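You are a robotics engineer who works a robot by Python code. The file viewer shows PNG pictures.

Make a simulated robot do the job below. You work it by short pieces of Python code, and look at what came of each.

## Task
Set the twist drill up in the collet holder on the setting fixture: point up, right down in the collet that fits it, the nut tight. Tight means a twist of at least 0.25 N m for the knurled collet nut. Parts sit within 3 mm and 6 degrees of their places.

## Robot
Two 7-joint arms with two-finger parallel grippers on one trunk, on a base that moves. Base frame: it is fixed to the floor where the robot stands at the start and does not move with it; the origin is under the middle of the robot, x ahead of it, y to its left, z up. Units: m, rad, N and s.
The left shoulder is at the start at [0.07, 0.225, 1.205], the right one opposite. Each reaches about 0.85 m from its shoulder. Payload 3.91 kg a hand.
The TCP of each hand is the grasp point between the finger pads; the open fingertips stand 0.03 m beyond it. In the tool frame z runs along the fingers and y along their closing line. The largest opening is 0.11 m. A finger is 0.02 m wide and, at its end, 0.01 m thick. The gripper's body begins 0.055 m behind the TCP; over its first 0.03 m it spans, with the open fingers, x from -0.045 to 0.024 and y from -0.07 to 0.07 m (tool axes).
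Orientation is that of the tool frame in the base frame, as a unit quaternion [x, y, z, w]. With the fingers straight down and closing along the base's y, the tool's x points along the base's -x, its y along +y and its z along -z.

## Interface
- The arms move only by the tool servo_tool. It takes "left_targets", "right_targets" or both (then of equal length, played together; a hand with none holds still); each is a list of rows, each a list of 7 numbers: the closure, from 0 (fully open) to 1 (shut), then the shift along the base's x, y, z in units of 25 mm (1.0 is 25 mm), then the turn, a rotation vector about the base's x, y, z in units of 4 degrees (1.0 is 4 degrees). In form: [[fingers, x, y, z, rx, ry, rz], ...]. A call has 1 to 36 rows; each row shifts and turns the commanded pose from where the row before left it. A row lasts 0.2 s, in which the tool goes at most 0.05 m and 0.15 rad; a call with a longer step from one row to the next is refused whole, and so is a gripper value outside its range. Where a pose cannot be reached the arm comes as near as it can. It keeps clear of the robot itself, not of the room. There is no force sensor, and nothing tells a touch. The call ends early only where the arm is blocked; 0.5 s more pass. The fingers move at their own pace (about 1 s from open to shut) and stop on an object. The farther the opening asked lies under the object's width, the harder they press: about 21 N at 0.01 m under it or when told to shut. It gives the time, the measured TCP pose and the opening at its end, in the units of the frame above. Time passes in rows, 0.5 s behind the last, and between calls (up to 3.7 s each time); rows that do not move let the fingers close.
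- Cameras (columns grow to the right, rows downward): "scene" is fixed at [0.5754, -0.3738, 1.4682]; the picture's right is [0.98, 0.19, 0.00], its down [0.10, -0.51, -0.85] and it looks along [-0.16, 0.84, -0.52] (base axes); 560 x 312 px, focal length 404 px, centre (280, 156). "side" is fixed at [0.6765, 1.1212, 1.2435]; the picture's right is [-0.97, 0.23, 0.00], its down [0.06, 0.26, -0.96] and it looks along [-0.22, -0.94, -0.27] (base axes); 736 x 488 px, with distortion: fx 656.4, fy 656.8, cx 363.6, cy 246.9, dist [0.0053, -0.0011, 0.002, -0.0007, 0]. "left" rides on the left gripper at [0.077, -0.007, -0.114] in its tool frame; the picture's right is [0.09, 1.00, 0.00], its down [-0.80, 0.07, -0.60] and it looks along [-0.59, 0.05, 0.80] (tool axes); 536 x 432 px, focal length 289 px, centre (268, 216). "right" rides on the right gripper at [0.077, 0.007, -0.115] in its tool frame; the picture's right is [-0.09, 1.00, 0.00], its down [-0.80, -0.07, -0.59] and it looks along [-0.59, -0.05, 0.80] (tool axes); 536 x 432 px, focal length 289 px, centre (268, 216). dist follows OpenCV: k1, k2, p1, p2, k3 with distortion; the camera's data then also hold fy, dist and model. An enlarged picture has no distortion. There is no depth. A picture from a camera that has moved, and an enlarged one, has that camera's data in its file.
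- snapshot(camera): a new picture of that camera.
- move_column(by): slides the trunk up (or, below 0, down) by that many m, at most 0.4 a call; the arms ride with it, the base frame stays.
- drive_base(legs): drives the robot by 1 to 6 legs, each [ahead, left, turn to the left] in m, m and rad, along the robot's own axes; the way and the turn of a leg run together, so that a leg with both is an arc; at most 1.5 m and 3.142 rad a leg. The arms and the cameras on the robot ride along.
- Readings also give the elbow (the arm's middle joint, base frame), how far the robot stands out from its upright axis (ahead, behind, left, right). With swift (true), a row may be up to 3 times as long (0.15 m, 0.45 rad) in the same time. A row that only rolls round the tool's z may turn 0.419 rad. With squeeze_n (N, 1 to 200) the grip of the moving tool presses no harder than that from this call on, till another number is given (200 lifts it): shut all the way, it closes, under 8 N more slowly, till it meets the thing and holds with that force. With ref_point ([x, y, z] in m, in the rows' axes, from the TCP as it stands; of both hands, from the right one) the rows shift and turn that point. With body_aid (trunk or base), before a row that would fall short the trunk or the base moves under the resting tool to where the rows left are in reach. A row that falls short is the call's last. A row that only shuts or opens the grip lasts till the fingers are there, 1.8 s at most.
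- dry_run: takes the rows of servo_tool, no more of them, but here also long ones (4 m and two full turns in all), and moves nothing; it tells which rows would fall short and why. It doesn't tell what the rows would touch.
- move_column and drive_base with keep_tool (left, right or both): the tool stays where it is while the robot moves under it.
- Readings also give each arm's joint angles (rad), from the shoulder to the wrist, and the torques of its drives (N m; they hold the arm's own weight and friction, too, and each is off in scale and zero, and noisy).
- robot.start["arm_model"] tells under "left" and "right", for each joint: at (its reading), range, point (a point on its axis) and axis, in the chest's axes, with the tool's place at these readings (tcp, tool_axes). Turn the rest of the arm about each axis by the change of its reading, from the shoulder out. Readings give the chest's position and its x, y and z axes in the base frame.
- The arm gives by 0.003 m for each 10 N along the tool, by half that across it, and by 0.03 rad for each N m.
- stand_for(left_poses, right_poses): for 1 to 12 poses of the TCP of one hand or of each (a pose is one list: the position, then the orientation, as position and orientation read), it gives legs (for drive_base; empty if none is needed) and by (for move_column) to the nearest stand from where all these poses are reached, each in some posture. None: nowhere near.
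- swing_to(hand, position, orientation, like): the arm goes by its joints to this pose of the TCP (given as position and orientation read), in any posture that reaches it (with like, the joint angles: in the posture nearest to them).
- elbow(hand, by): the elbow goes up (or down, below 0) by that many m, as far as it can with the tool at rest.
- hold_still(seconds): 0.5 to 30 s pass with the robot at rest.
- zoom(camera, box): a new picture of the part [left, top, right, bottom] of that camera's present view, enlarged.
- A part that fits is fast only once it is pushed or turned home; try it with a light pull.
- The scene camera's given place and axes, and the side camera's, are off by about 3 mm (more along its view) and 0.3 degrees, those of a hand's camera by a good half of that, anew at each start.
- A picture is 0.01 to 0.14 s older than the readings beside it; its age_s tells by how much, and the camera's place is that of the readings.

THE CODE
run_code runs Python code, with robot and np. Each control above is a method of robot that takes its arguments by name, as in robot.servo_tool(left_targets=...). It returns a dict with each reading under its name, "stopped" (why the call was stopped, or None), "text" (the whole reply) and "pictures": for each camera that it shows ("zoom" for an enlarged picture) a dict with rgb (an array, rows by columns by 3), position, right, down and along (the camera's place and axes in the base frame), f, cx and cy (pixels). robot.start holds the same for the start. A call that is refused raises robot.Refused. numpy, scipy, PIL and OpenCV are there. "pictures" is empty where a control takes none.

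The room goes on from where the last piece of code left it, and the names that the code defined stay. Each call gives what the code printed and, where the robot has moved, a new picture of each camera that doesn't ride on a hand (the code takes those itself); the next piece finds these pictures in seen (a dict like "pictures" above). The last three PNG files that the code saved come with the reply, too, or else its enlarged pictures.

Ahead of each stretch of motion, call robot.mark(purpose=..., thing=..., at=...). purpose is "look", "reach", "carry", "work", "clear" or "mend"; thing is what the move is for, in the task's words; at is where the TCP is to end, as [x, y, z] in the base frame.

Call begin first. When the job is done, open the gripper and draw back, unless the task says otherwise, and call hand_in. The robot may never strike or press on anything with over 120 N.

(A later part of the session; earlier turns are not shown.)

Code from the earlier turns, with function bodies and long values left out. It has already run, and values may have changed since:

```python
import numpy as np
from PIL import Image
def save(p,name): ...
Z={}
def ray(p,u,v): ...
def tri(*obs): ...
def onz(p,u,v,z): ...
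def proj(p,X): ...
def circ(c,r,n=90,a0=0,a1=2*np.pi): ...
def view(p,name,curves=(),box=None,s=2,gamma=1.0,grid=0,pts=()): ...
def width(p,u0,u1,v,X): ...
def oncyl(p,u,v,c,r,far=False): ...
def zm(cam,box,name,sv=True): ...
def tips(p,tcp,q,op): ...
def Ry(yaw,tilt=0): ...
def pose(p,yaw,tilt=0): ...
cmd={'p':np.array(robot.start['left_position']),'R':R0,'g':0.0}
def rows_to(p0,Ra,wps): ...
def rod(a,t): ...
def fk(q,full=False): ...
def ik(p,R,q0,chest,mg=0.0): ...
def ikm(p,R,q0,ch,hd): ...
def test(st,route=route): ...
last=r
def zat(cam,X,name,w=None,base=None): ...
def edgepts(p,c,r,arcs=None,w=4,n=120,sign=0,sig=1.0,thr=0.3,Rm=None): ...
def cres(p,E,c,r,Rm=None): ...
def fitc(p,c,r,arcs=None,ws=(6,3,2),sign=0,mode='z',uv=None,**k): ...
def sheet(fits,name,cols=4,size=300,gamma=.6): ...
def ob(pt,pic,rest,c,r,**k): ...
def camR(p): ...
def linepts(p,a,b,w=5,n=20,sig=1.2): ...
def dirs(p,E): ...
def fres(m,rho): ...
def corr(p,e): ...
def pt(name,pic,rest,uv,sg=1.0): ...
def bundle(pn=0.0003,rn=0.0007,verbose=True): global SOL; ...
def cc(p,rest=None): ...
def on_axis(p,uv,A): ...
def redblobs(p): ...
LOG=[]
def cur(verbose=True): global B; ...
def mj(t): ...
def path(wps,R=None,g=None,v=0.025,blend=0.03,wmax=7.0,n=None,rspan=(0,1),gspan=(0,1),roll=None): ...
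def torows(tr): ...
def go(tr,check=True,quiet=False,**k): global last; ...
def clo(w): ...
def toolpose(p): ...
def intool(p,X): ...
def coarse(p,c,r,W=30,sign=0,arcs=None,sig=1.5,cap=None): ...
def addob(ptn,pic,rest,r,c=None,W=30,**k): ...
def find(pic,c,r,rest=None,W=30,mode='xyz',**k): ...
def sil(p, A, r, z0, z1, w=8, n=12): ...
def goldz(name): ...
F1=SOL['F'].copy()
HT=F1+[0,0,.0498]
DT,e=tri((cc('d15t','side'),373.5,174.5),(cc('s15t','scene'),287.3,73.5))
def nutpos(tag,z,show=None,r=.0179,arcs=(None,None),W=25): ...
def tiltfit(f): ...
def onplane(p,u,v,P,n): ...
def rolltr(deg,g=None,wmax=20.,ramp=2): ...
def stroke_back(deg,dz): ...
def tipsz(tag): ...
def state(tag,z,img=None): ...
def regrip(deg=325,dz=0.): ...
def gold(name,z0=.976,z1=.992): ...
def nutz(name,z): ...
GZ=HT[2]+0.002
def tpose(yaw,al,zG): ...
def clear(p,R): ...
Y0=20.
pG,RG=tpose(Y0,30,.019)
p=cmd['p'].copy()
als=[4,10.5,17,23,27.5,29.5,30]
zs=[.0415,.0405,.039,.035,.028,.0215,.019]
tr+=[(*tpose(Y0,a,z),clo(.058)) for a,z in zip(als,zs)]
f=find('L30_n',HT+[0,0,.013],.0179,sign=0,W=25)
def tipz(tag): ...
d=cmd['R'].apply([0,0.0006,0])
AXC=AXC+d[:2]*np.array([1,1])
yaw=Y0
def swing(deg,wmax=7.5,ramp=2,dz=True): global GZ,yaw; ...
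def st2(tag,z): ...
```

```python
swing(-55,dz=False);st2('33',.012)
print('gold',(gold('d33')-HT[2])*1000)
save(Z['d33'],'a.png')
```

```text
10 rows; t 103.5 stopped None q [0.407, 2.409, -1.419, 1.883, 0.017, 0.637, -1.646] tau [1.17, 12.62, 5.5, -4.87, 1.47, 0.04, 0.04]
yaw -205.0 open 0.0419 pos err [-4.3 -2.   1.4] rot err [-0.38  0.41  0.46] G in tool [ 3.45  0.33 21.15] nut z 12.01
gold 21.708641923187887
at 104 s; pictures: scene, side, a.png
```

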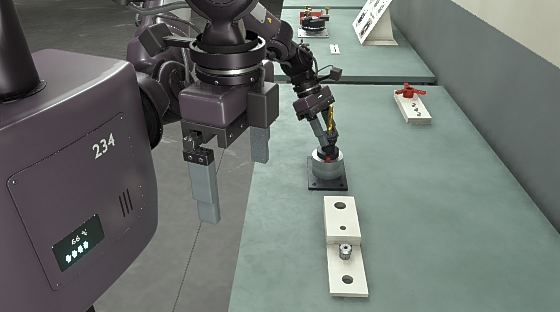

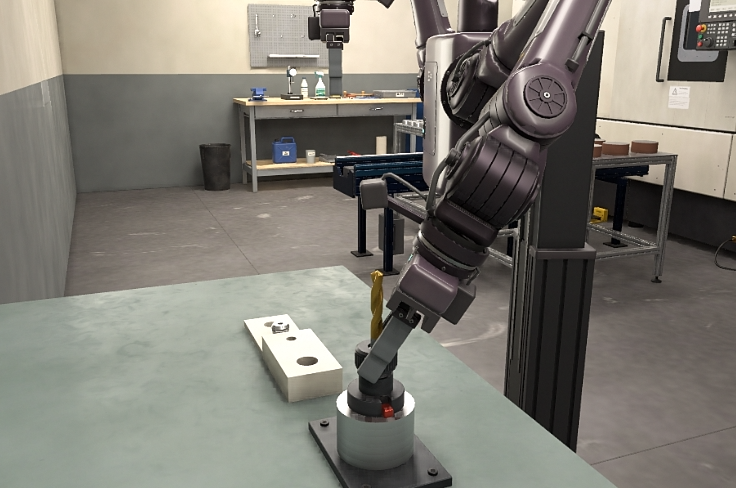

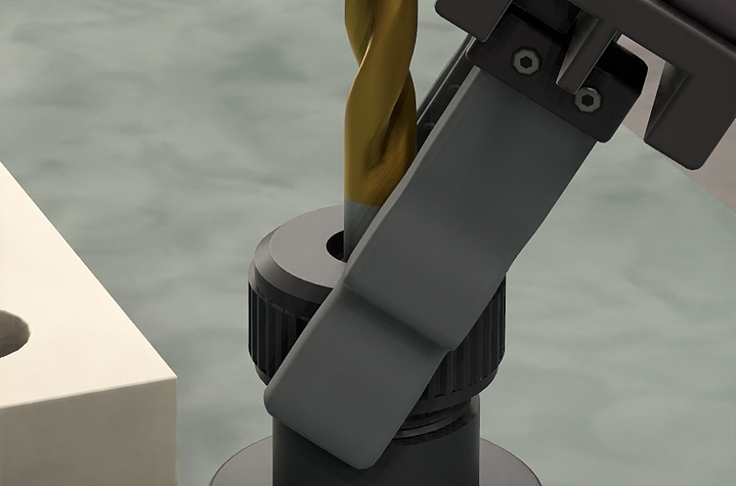

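```python
for c_,r_ in LOG:print(r_['time_s'],round(c_['g'],2),r_['left_opening'],np.round(r_['left_joint angles'][4:],2),r_['left_joint torques'])
Image.fromarray(np.hstack([view(Z[a],None,s=3,gamma=.5,box=[235,230,395,440]) for a in('d32','d33')])).save('a.png')
Image.fromarray(np.hstack([view(Z[a],None,s=1,gamma=.6) for a in('L32_n','L33_n')])).save('b.png')
Image.fromarray(np.hstack([view(Z[a],None,s=3,gamma=.5,box=[190,100,370,290]) for a in('s32','s33')])).save('c.png')
```

```text
6.1 0.45 0.0602 [-1.06  0.28  2.04] [7.94, 11.59, 6.06, -2.1, -0.03, 0.06, 0.25]
7.2 1.0 0.0321 [-1.06  0.27  2.04] [7.39, 11.71, 6.32, -2.57, 0.08, -0.14, 0.2]
11.4 1.0 0.0321 [-0.96  0.59  0.68] [5.07, 15.27, 6.88, -6.05, 0.1, -0.04, 0.28]
13.9 1.0 0.0321 [-0.9   0.48  0.74] [5.85, 15.22, 6.04, -4.89, 0.27, -0.29, 0.24]
15.2 0.53 0.0523 [-0.9   0.48  0.73] [4.17, 14.26, 5.66, -4.14, 0.01, 0.05, 0.19]
20.0 0.58 0.0464 [-0.9   0.18  2.42] [12.53, 3.89, 5.61, -1.88, 0.15, 0.1, 0.27]
21.0 1.0 0.0248 [-0.9   0.18  2.41] [12.97, 3.37, 5.48, -1.79, 0.05, -0.01, 0.23]
25.5 1.0 0.0247 [-1.12  0.54  1.25] [3.86, 13.4, 6.23, -4.49, 0.11, -0.04, 0.28]
27.0 1.0 0.0247 [-1.08  0.48  1.26] [4.11, 13.3, 6.5, -3.81, 0.04, -0.07, 0.26]
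27.8 0.64 0.0398 [-1.08  0.48  1.26] [4.24, 13.46, 6.09, -3.75, 0.06, 0.02, 0.23]
31.7 0.69 0.0339 [-1.05  0.26  2.05] [9.75, 8.57, 5.59, -2.52, 0.08, 0.05, 0.19]
32.9 1.0 0.0115 [-1.05  0.25  2.05] [9.65, 9.49, 5.89, -1.82, 0.0, 0.02, 0.26]
36.9 1.0 0.0115 [-1.19  0.64  1.2 ] [4.79, 13.06, 6.1, -4.63, 0.13, -0.07, 0.27]
38.0 1.0 0.0115 [-1.18  0.61  1.22] [4.83, 13.32, 6.05, -4.38, 0.16, -0.05, 0.27]
39.7 1.0 0.0115 [-1.12  0.54  1.24] [3.93, 11.16, 5.07, -3.79, 0.23, -0.05, 0.22]
40.5 0.67 0.0355 [-1.12  0.54  1.24] [4.6, 13.64, 5.84, -3.9, 0.13, -0.1, 0.28]
44.8 0.42 0.0633 [-0.89  0.35  2.61] [15.05, 5.12, 5.46, -2.96, 0.09, -0.02, 0.18]
46.7 1.0 0.0419 [-0.89  0.34  2.61] [15.17, 5.45, 5.89, -3.06, 0.08, 0.03, 0.22]
51.2 1.0 0.0419 [-1.28  0.65  2.75] [4.74, 13.68, 6.1, -4.61, 0.08, -0.02, 0.25]
53.2 1.0 0.0419 [-1.14  0.49  2.83] [4.8, 14.05, 6.29, -3.67, 0.09, -0.08, 0.27]
54.0 1.0 0.0419 [-1.13  0.48  2.83] [3.81, 12.44, 6.86, -3.55, 0.13, 0.08, 0.28]
54.6 1.0 0.0418 [-1.13  0.48  2.83] [3.12, 10.8, 5.85, -3.01, 0.13, 0.3, 0.22]
57.8 1.0 0.0418 [-0.7   0.64 -0.12] [4.12, 12.93, 3.62, -4.98, 0.18, -0.15, 0.17]
60.1 1.0 0.0418 [-0.62  0.65 -2.69] [5.42, 13.15, 3.75, -4.11, 0.27, 0.29, 0.19]
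60.8 0.51 0.0536 [-0.62  0.65 -2.69] [5.79, 13.93, 3.34, -5.2, 0.07, 0.05, 0.21]
64.6 0.51 0.0536 [-1.25  0.42  2.7 ] [4.38, 12.36, 6.66, -3.43, -0.01, -0.05, 0.24]
65.9 1.0 0.0417 [-1.25  0.42  2.69] [3.71, 12.47, 7.44, -4.13, 0.44, -0.4, 0.19]
69.9 1.0 0.0417 [-0.62  0.65 -2.69] [5.9, 13.8, 4.56, -6.21, 0.62, 0.02, 0.19]
75.5 1.0 0.0417 [-1.25  0.41  2.7 ] [3.93, 12.27, 6.54, -2.33, -0.17, 0.4, 0.26]
79.5 1.0 0.0417 [-0.62  0.66 -2.7 ] [5.82, 14.53, 5.02, -6.02, 0.59, 0.13, 0.18]
84.7 1.0 0.0409 [-1.27  0.41  2.69] [4.18, 12.65, 7.05, -4.07, 0.29, -0.42, 0.23]
88.7 1.0 0.0112 [-0.63  0.67 -2.7 ] [3.31, 10.37, 2.46, -3.79, 0.24, -0.42, 0.14]
89.7 0.47 0.0577 [-0.63  0.66 -2.7 ] [5.83, 13.84, 3.53, -5.11, 0.02, -0.02, 0.27]
94.5 0.47 0.0577 [-1.26  1.12  1.76] [11.37, 10.99, 0.9, -5.11, -0.77, 0.0, 0.29]
96.0 1.0 0.0419 [-1.26  1.11  1.76] [11.1, 11.1, 0.27, -5.74, -0.68, -0.41, 0.23]
101.3 1.0 0.0419 [-0.31 -0.01 -0.78] [1.23, 11.23, 5.09, -4.56, 0.69, -0.53, 0.22]
103.5 1.0 0.0419 [ 0.02  0.64 -1.65] [1.17, 12.62, 5.5, -4.87, 1.47, 0.04, 0.04]
at 104 s; pictures: a.png, b.png, c.png
```

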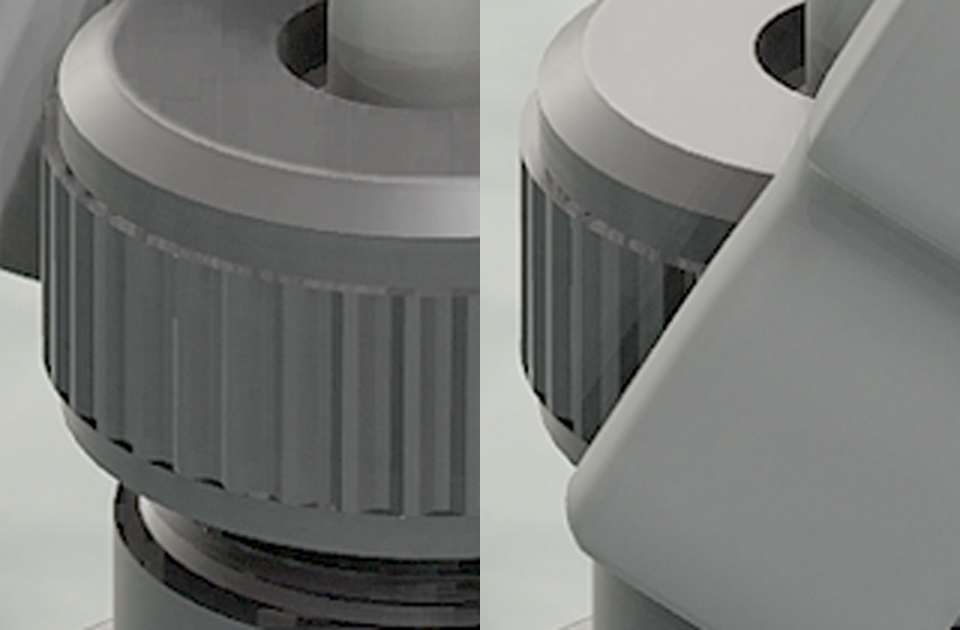

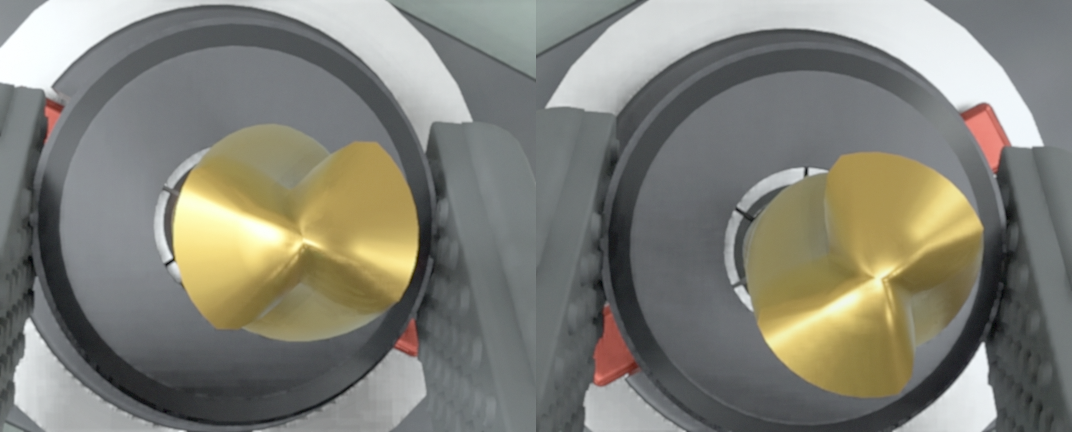

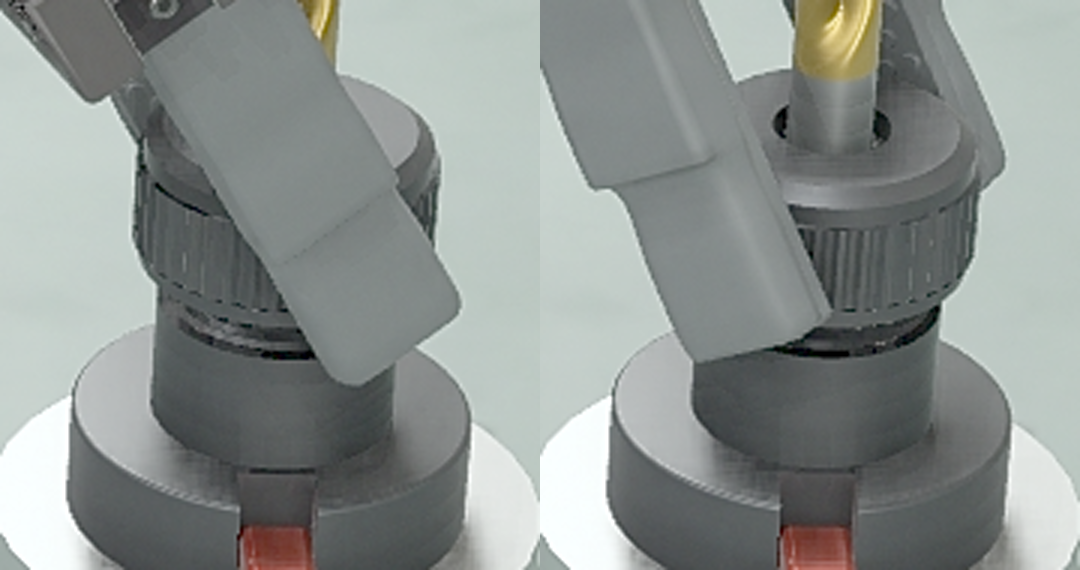

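```python
swing(-30,wmax=6,ramp=1,dz=False);st2('34',.012)
Image.fromarray(np.hstack([view(Z[a],None,s=1,gamma=.6) for a in('L33_n','L34_n')])).save('b.png');view(Z['d34'],'a.png',s=1.3,gamma=.6)
```

```text
6 rows; t 105.1 stopped None q [0.208, 2.309, -1.328, 1.674, 0.108, 0.962, -2.014] tau [2.12, 15.06, 3.44, -5.88, 0.63, 0.07, -0.01]
yaw -235.0 open 0.0419 pos err [-0.3 -2.   0.7] rot err [-0.07  0.25  0.54] G in tool [-0.63  0.01 19.02] nut z 11.95
at 105 s; pictures: scene, side, b.png, a.png
```

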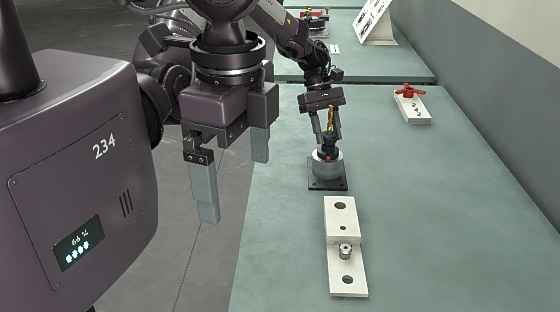

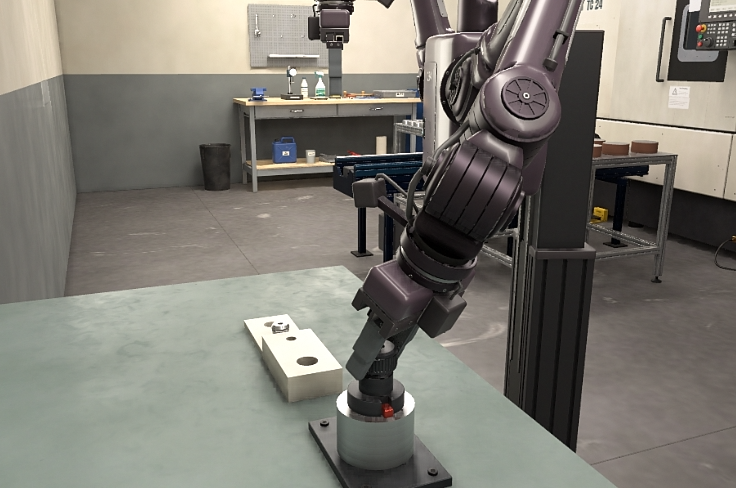

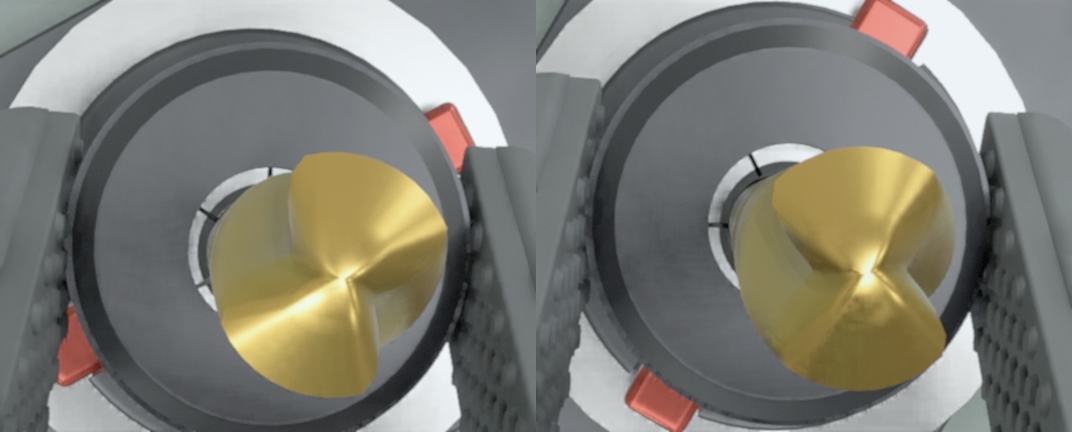

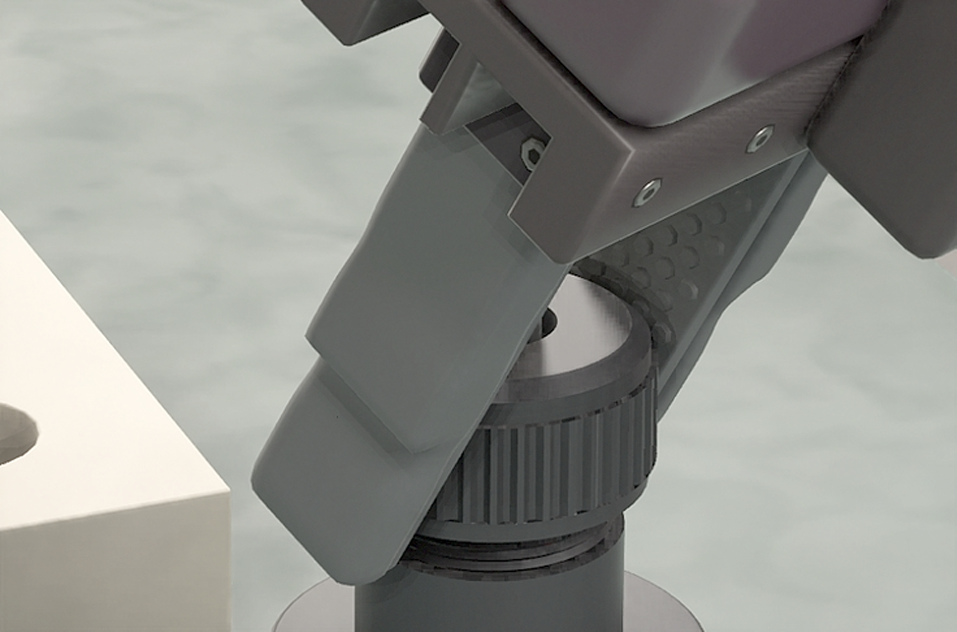

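```python
r=robot.hold_still(seconds=0.5);print(r['time_s'],r['left_joint torques'],r['left_joint angles'])
fs=[]
for tag in('30','31','32','33','34'):
    out=[]
    for cam,rest in(('d','side'),('s','scene')):
        if cam+tag not in Z:continue
        q=cc(cam+tag,rest);z={'30':.013,'31':.013}.get(tag,.012)
        f=fitc(q,HT+[0,0,z],.01795,mode='xy',ws=(3,2,1.5),thr=1.0,n=240);g=fitc(q,HT+[0,0,-.015],.0174,mode='xy',ws=(3,2,1.5),thr=.5,arcs=[(190,350)],n=240)
        out.append((f,g));fs+=[f]
    if len(out)==2:
        Xn,e=tri(*[(o[0]['p'],*o[0]['uv']) for o in out]);print(tag,np.round((Xn-HT)*1000,2),[round(o[0]['rms'],2) for o in out],[len(o[0]['E']) for o in out])
sheet(fs,'a.png',cols=4,size=300)
```

```text
105.6 [1.99, 15.46, 2.99, -5.8, 0.63, 0.06, 0.1] [0.206, 2.309, -1.328, 1.672, 0.108, 0.962, -2.014]
30 [ 0.    0.19 12.97] [0.08, 0.12] [92, 169]
31 [-0.07  0.38 12.97] [0.12, 0.12] [76, 154]
32 [-0.08  0.46 12.22] [0.33, 0.16] [123, 134]
33 [ 0.07  0.55 12.18] [0.24, 0.11] [102, 136]
34 [-0.11  0.57 12.11] [0.05, 0.15] [94, 186]
at 106 s; pictures: scene, side, a.png
```

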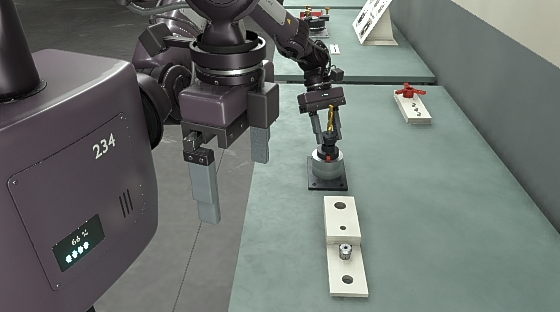

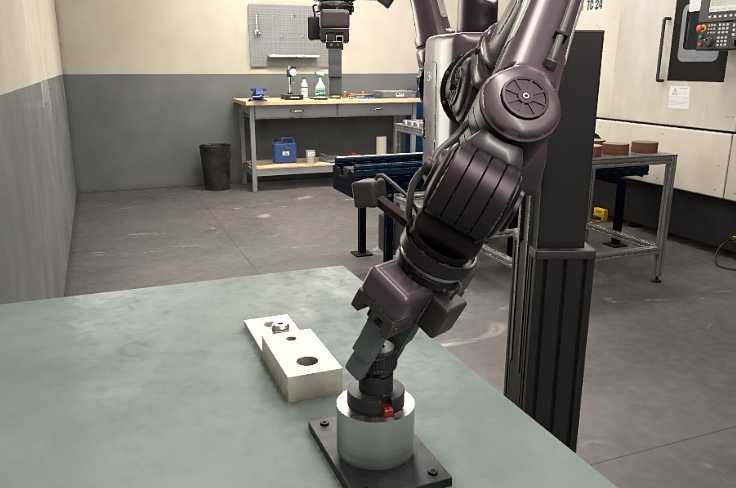

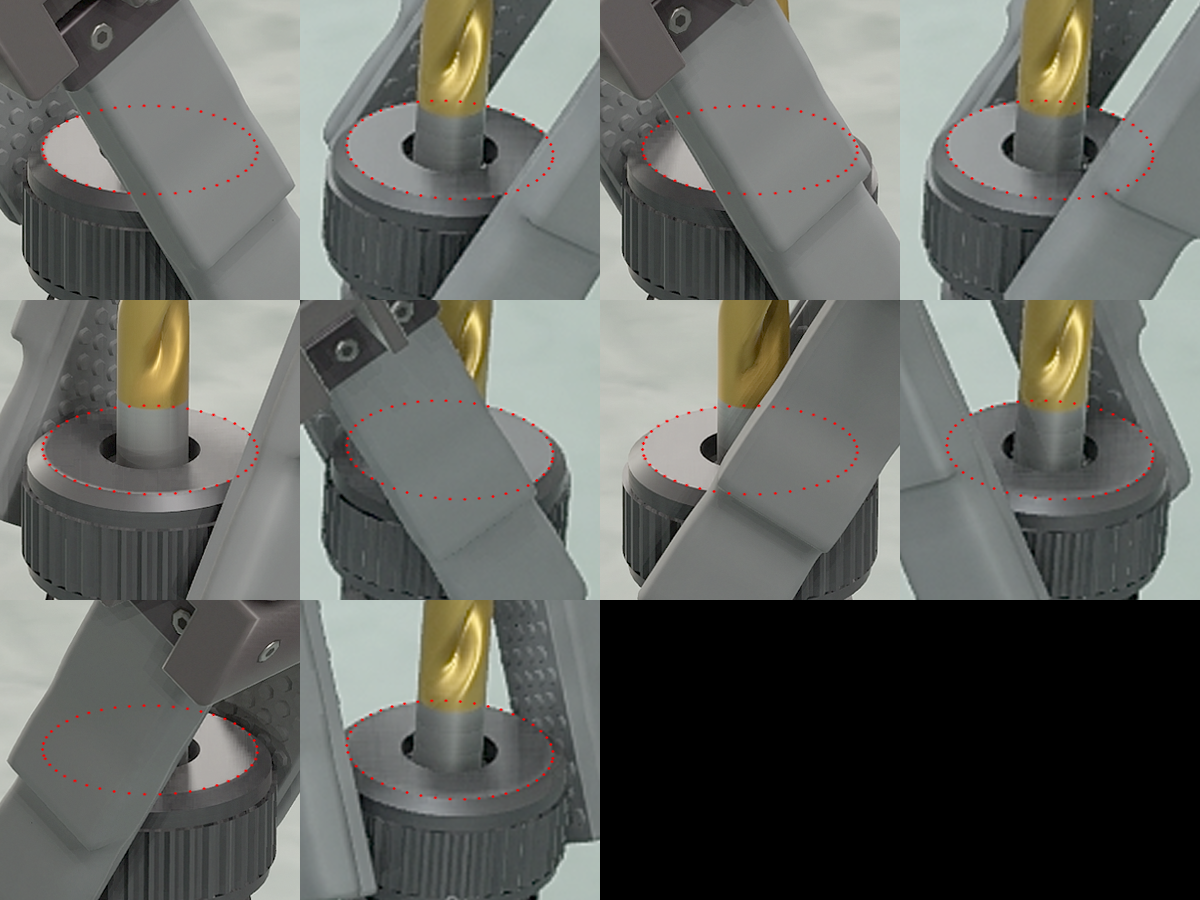

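```python
zat('side',HT+[0,0,.012],'d34b');zat('scene',HT+[0,0,.012],'s34b')
tr=[(*tpose(yaw-a,30,.019),1.0) for a in(7.5,16)];yaw-=16
go(tr);st2('35',.012)
Image.fromarray(np.hstack([view(Z[a],None,s=4,gamma=.5,box=[380,250,520,440]) for a in('d34b','d35')])).save('a.png')
Image.fromarray(np.hstack([view(Z[a],None,s=4,gamma=.5,box=[215,110,345,230]) for a in('s34b','s35')])).save('b.png')
```

```text
2 rows; t 106.4 stopped None q [0.052, 2.274, -1.248, 1.574, 0.159, 1.1, -2.196] tau [3.67, 15.51, 3.58, -4.67, 1.12, 0.63, -0.13]
yaw -251.0 open 0.0412 pos err [-3.8 -0.7  1.8] rot err [0.4  0.37 1.08] G in tool [ 0.86  0.1  19.86] nut z 11.99
at 106 s; pictures: scene, side, a.png, b.png
```

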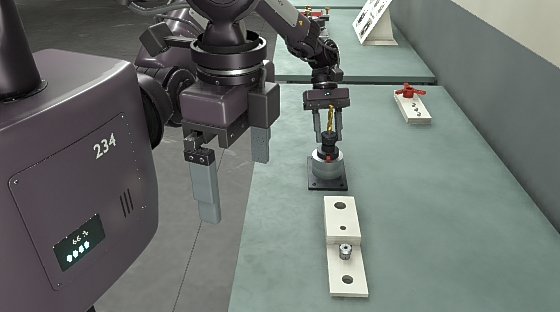

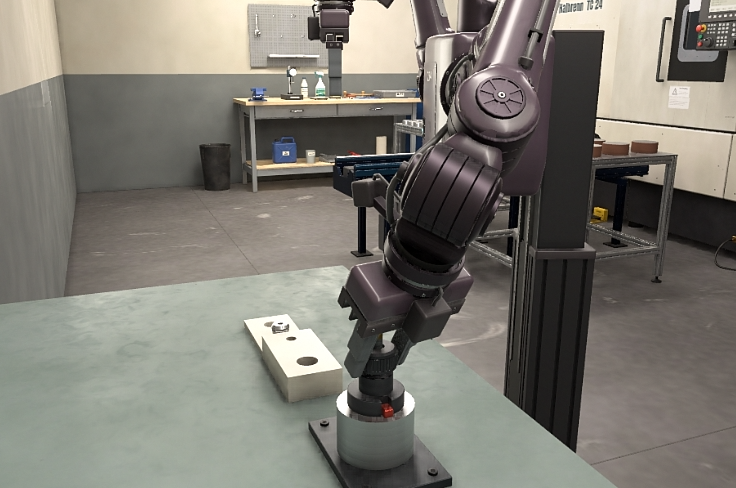

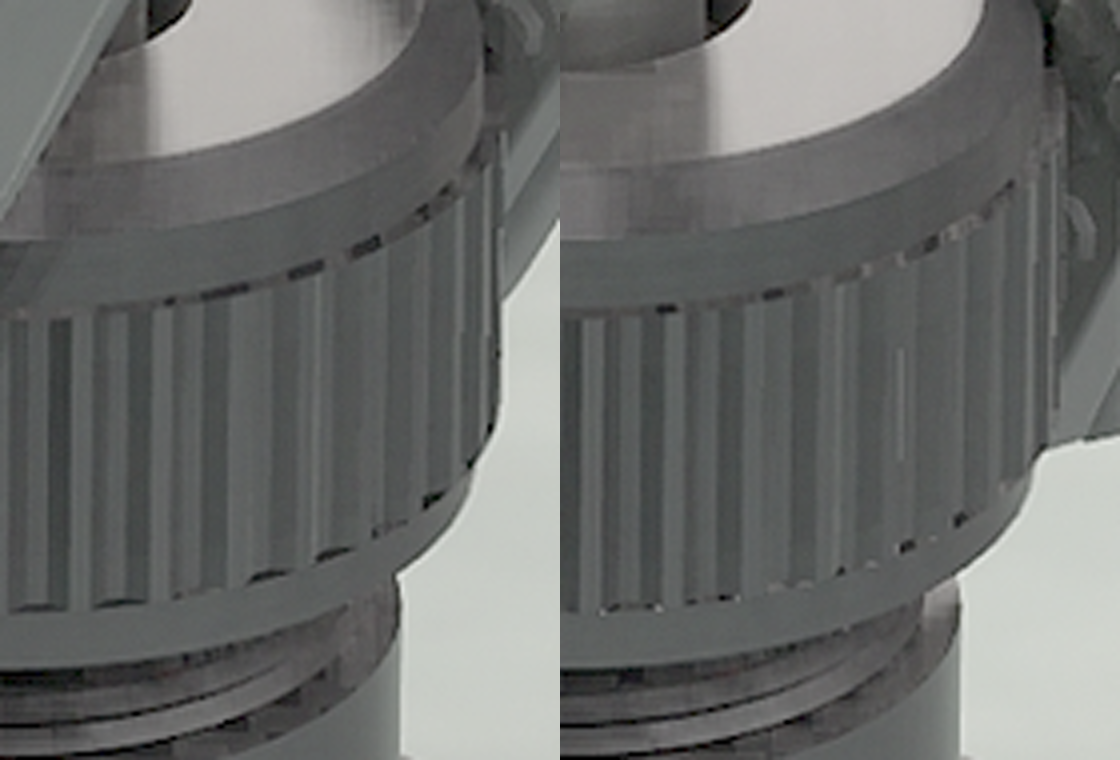

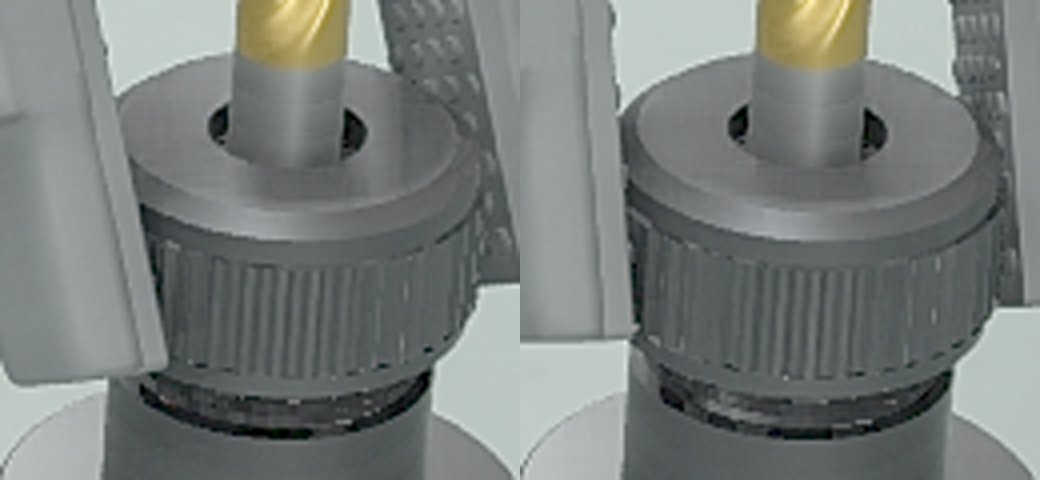

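```python
tr=[(*tpose(yaw-a,30,.019),1.0) for a in(6,13.5)];yaw-=13.5
go(tr);st2('36',.012)
Image.fromarray(np.vstack([view(Z[a],None,s=4,gamma=.5,box=[300,310,500,400]) for a in('d34b','d35','d36')])).save('a.png')
```

```text
2 rows; t 107.2 stopped None q [-0.098, 2.258, -1.168, 1.496, 0.215, 1.203, -2.34] tau [4.59, 15.51, 2.71, -5.24, 1.05, 0.89, -0.27]
yaw -264.5 open 0.041 pos err [-3.3 -0.4  1.4] rot err [0.22 0.32 1.16] G in tool [ 0.23  0.09 19.43] nut z 11.98
at 107 s; pictures: scene, side, a.png
```

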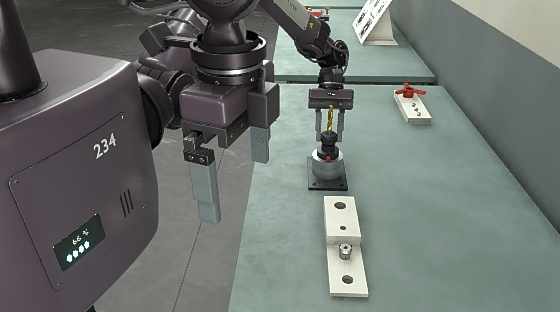

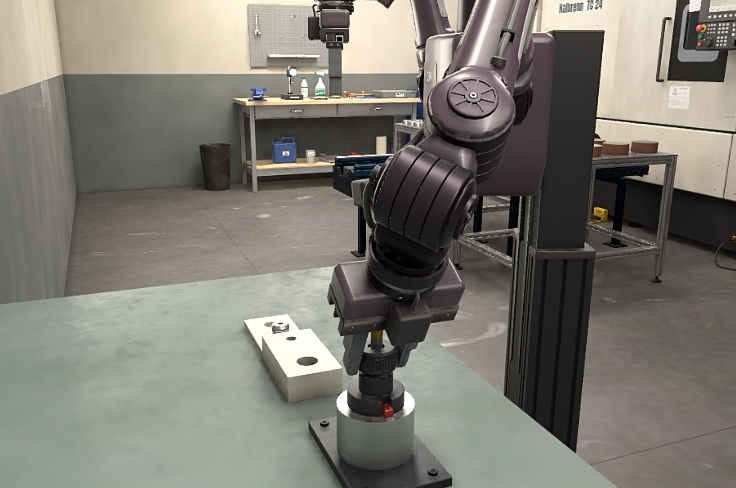

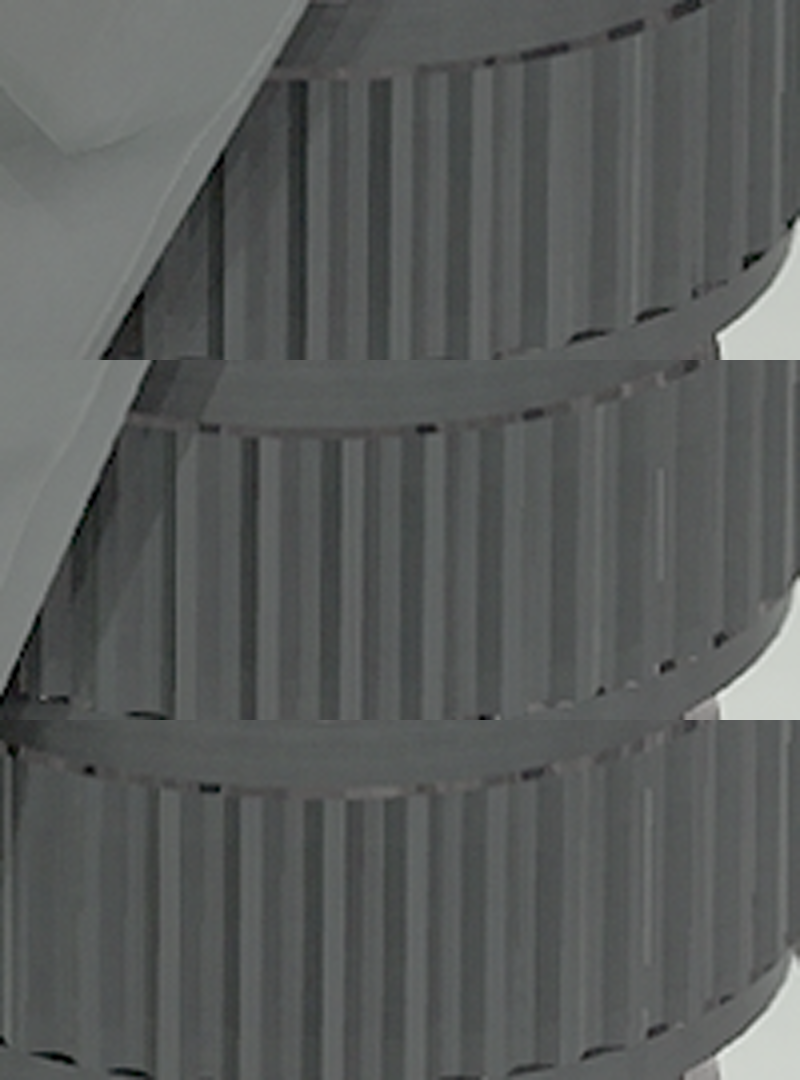

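```python
p0=cmd['p'].copy();back=cmd['R'].apply([0,0,-1]);e=p0+back*.10+[-.02,.02,.05]
robot.mark(purpose='clear',thing='knurled collet nut',at=[float(x) for x in e])
tr0=[(p0,cmd['R'],clo(.064))];g0=cmd['g'];cmd['g']=clo(.064)
tr=tr0+path([p0+back*.07,e],g=0.0,v=.03,blend=.03,gspan=(.3,1));cmd['g']=g0
print([round(clear(a,b)*1000,1) for a,b,_ in tr])
go(tr);t,_=cur()
X,fs=nutpos('37',HT[2]+.012,None,W=8,arcs=([(120,60)],[(120,60)]))
print('gold',(gold('d37')-HT[2])*1000)
tipz('37');zat('side',HT+[0,0,.01],'d37w',w=300);save(Z['d37w'],'a.png');zat('scene',HT+[0,-.1,-.02],'s37w',w=330);view(Z['s37w'],'b.png',s=2)
q=cc('d37','side');f=fitc(q,HT+[0,0,-.033],.0289,mode='xy',ws=(4,2),arcs=[(150,390)]);print('flange top',on_axis(q,f['uv'],F1)-F1)
```

```text
[np.float64(10.2), np.float64(13.6), np.float64(23.6), np.float64(45.4), np.float64(72.7), np.float64(100.1), np.float64(124.2), np.float64(141.3), np.float64(147.8)]
9 rows; t 109.9 stopped None q [0.058, 2.328, -1.251, 1.204, 0.236, 1.611, -2.311] tau [2.97, 16.88, 2.7, -6.9, 0.44, 0.27, 0.22]
cam tcp [0.4981 0.6159 1.1159] yaw,tilt [ 95.33  -2.52 -29.7 ] | read [0.4996, 0.6151, 1.1159] open 0.1091 | cmd [0.5004 0.6155 1.114 ] [ 94.77  -2.75 -29.89]
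nut top - holder top [-0.1   0.41 12.07] [0.0, 0.0] [0.07, 0.09] [np.float64(17.98), np.float64(18.01)]
gold 21.808641923187878
flange top [ 0.0002 -0.0001  0.0157]
at 110 s; pictures: scene, side, t37.png, a.png, b.png
```

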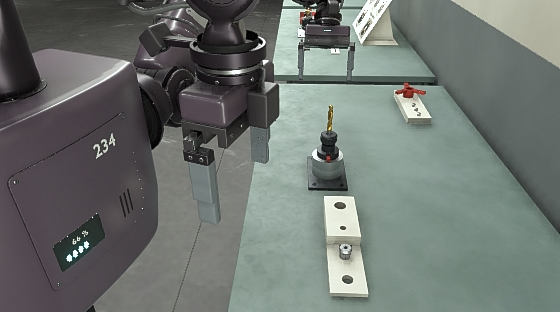

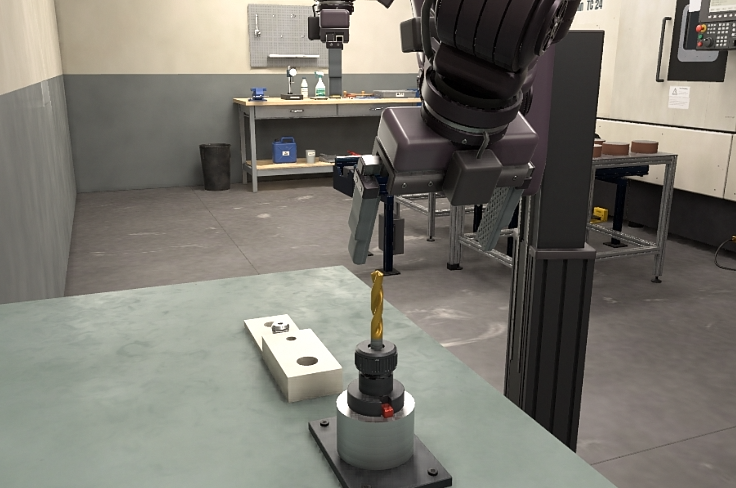

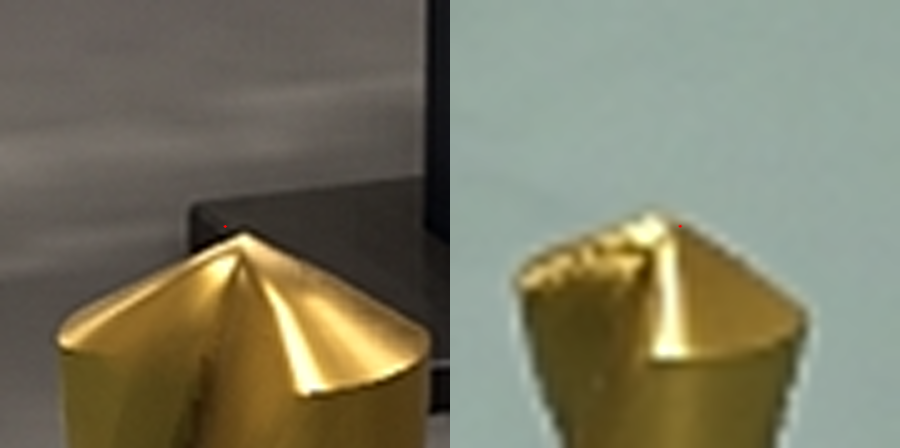

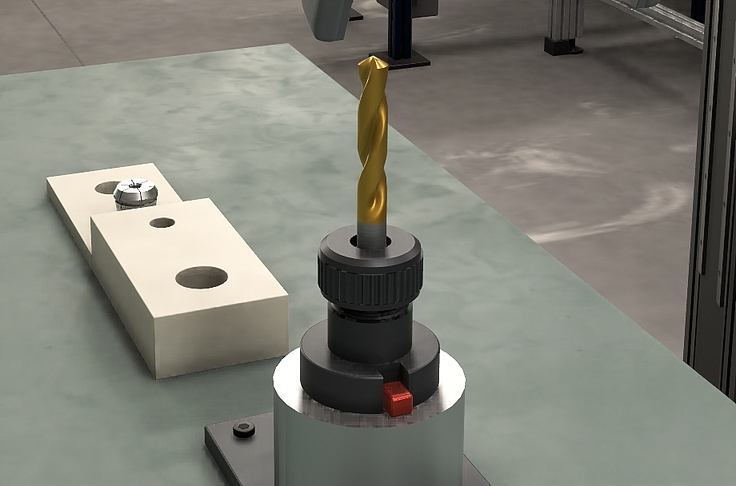

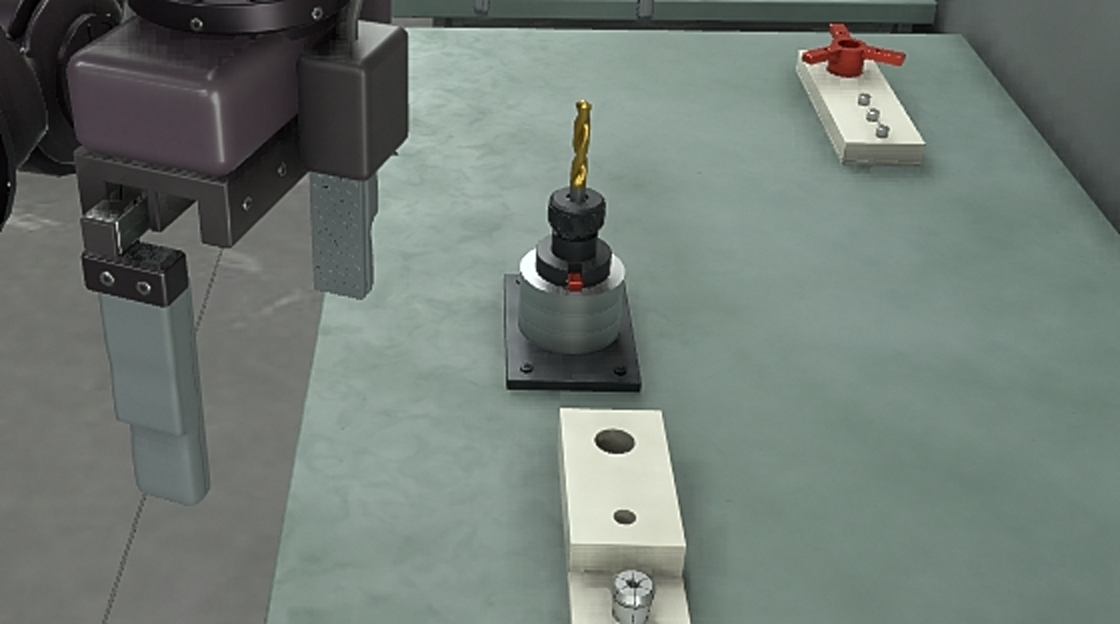

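Request:
hand_in()

```text
Handed in.
```

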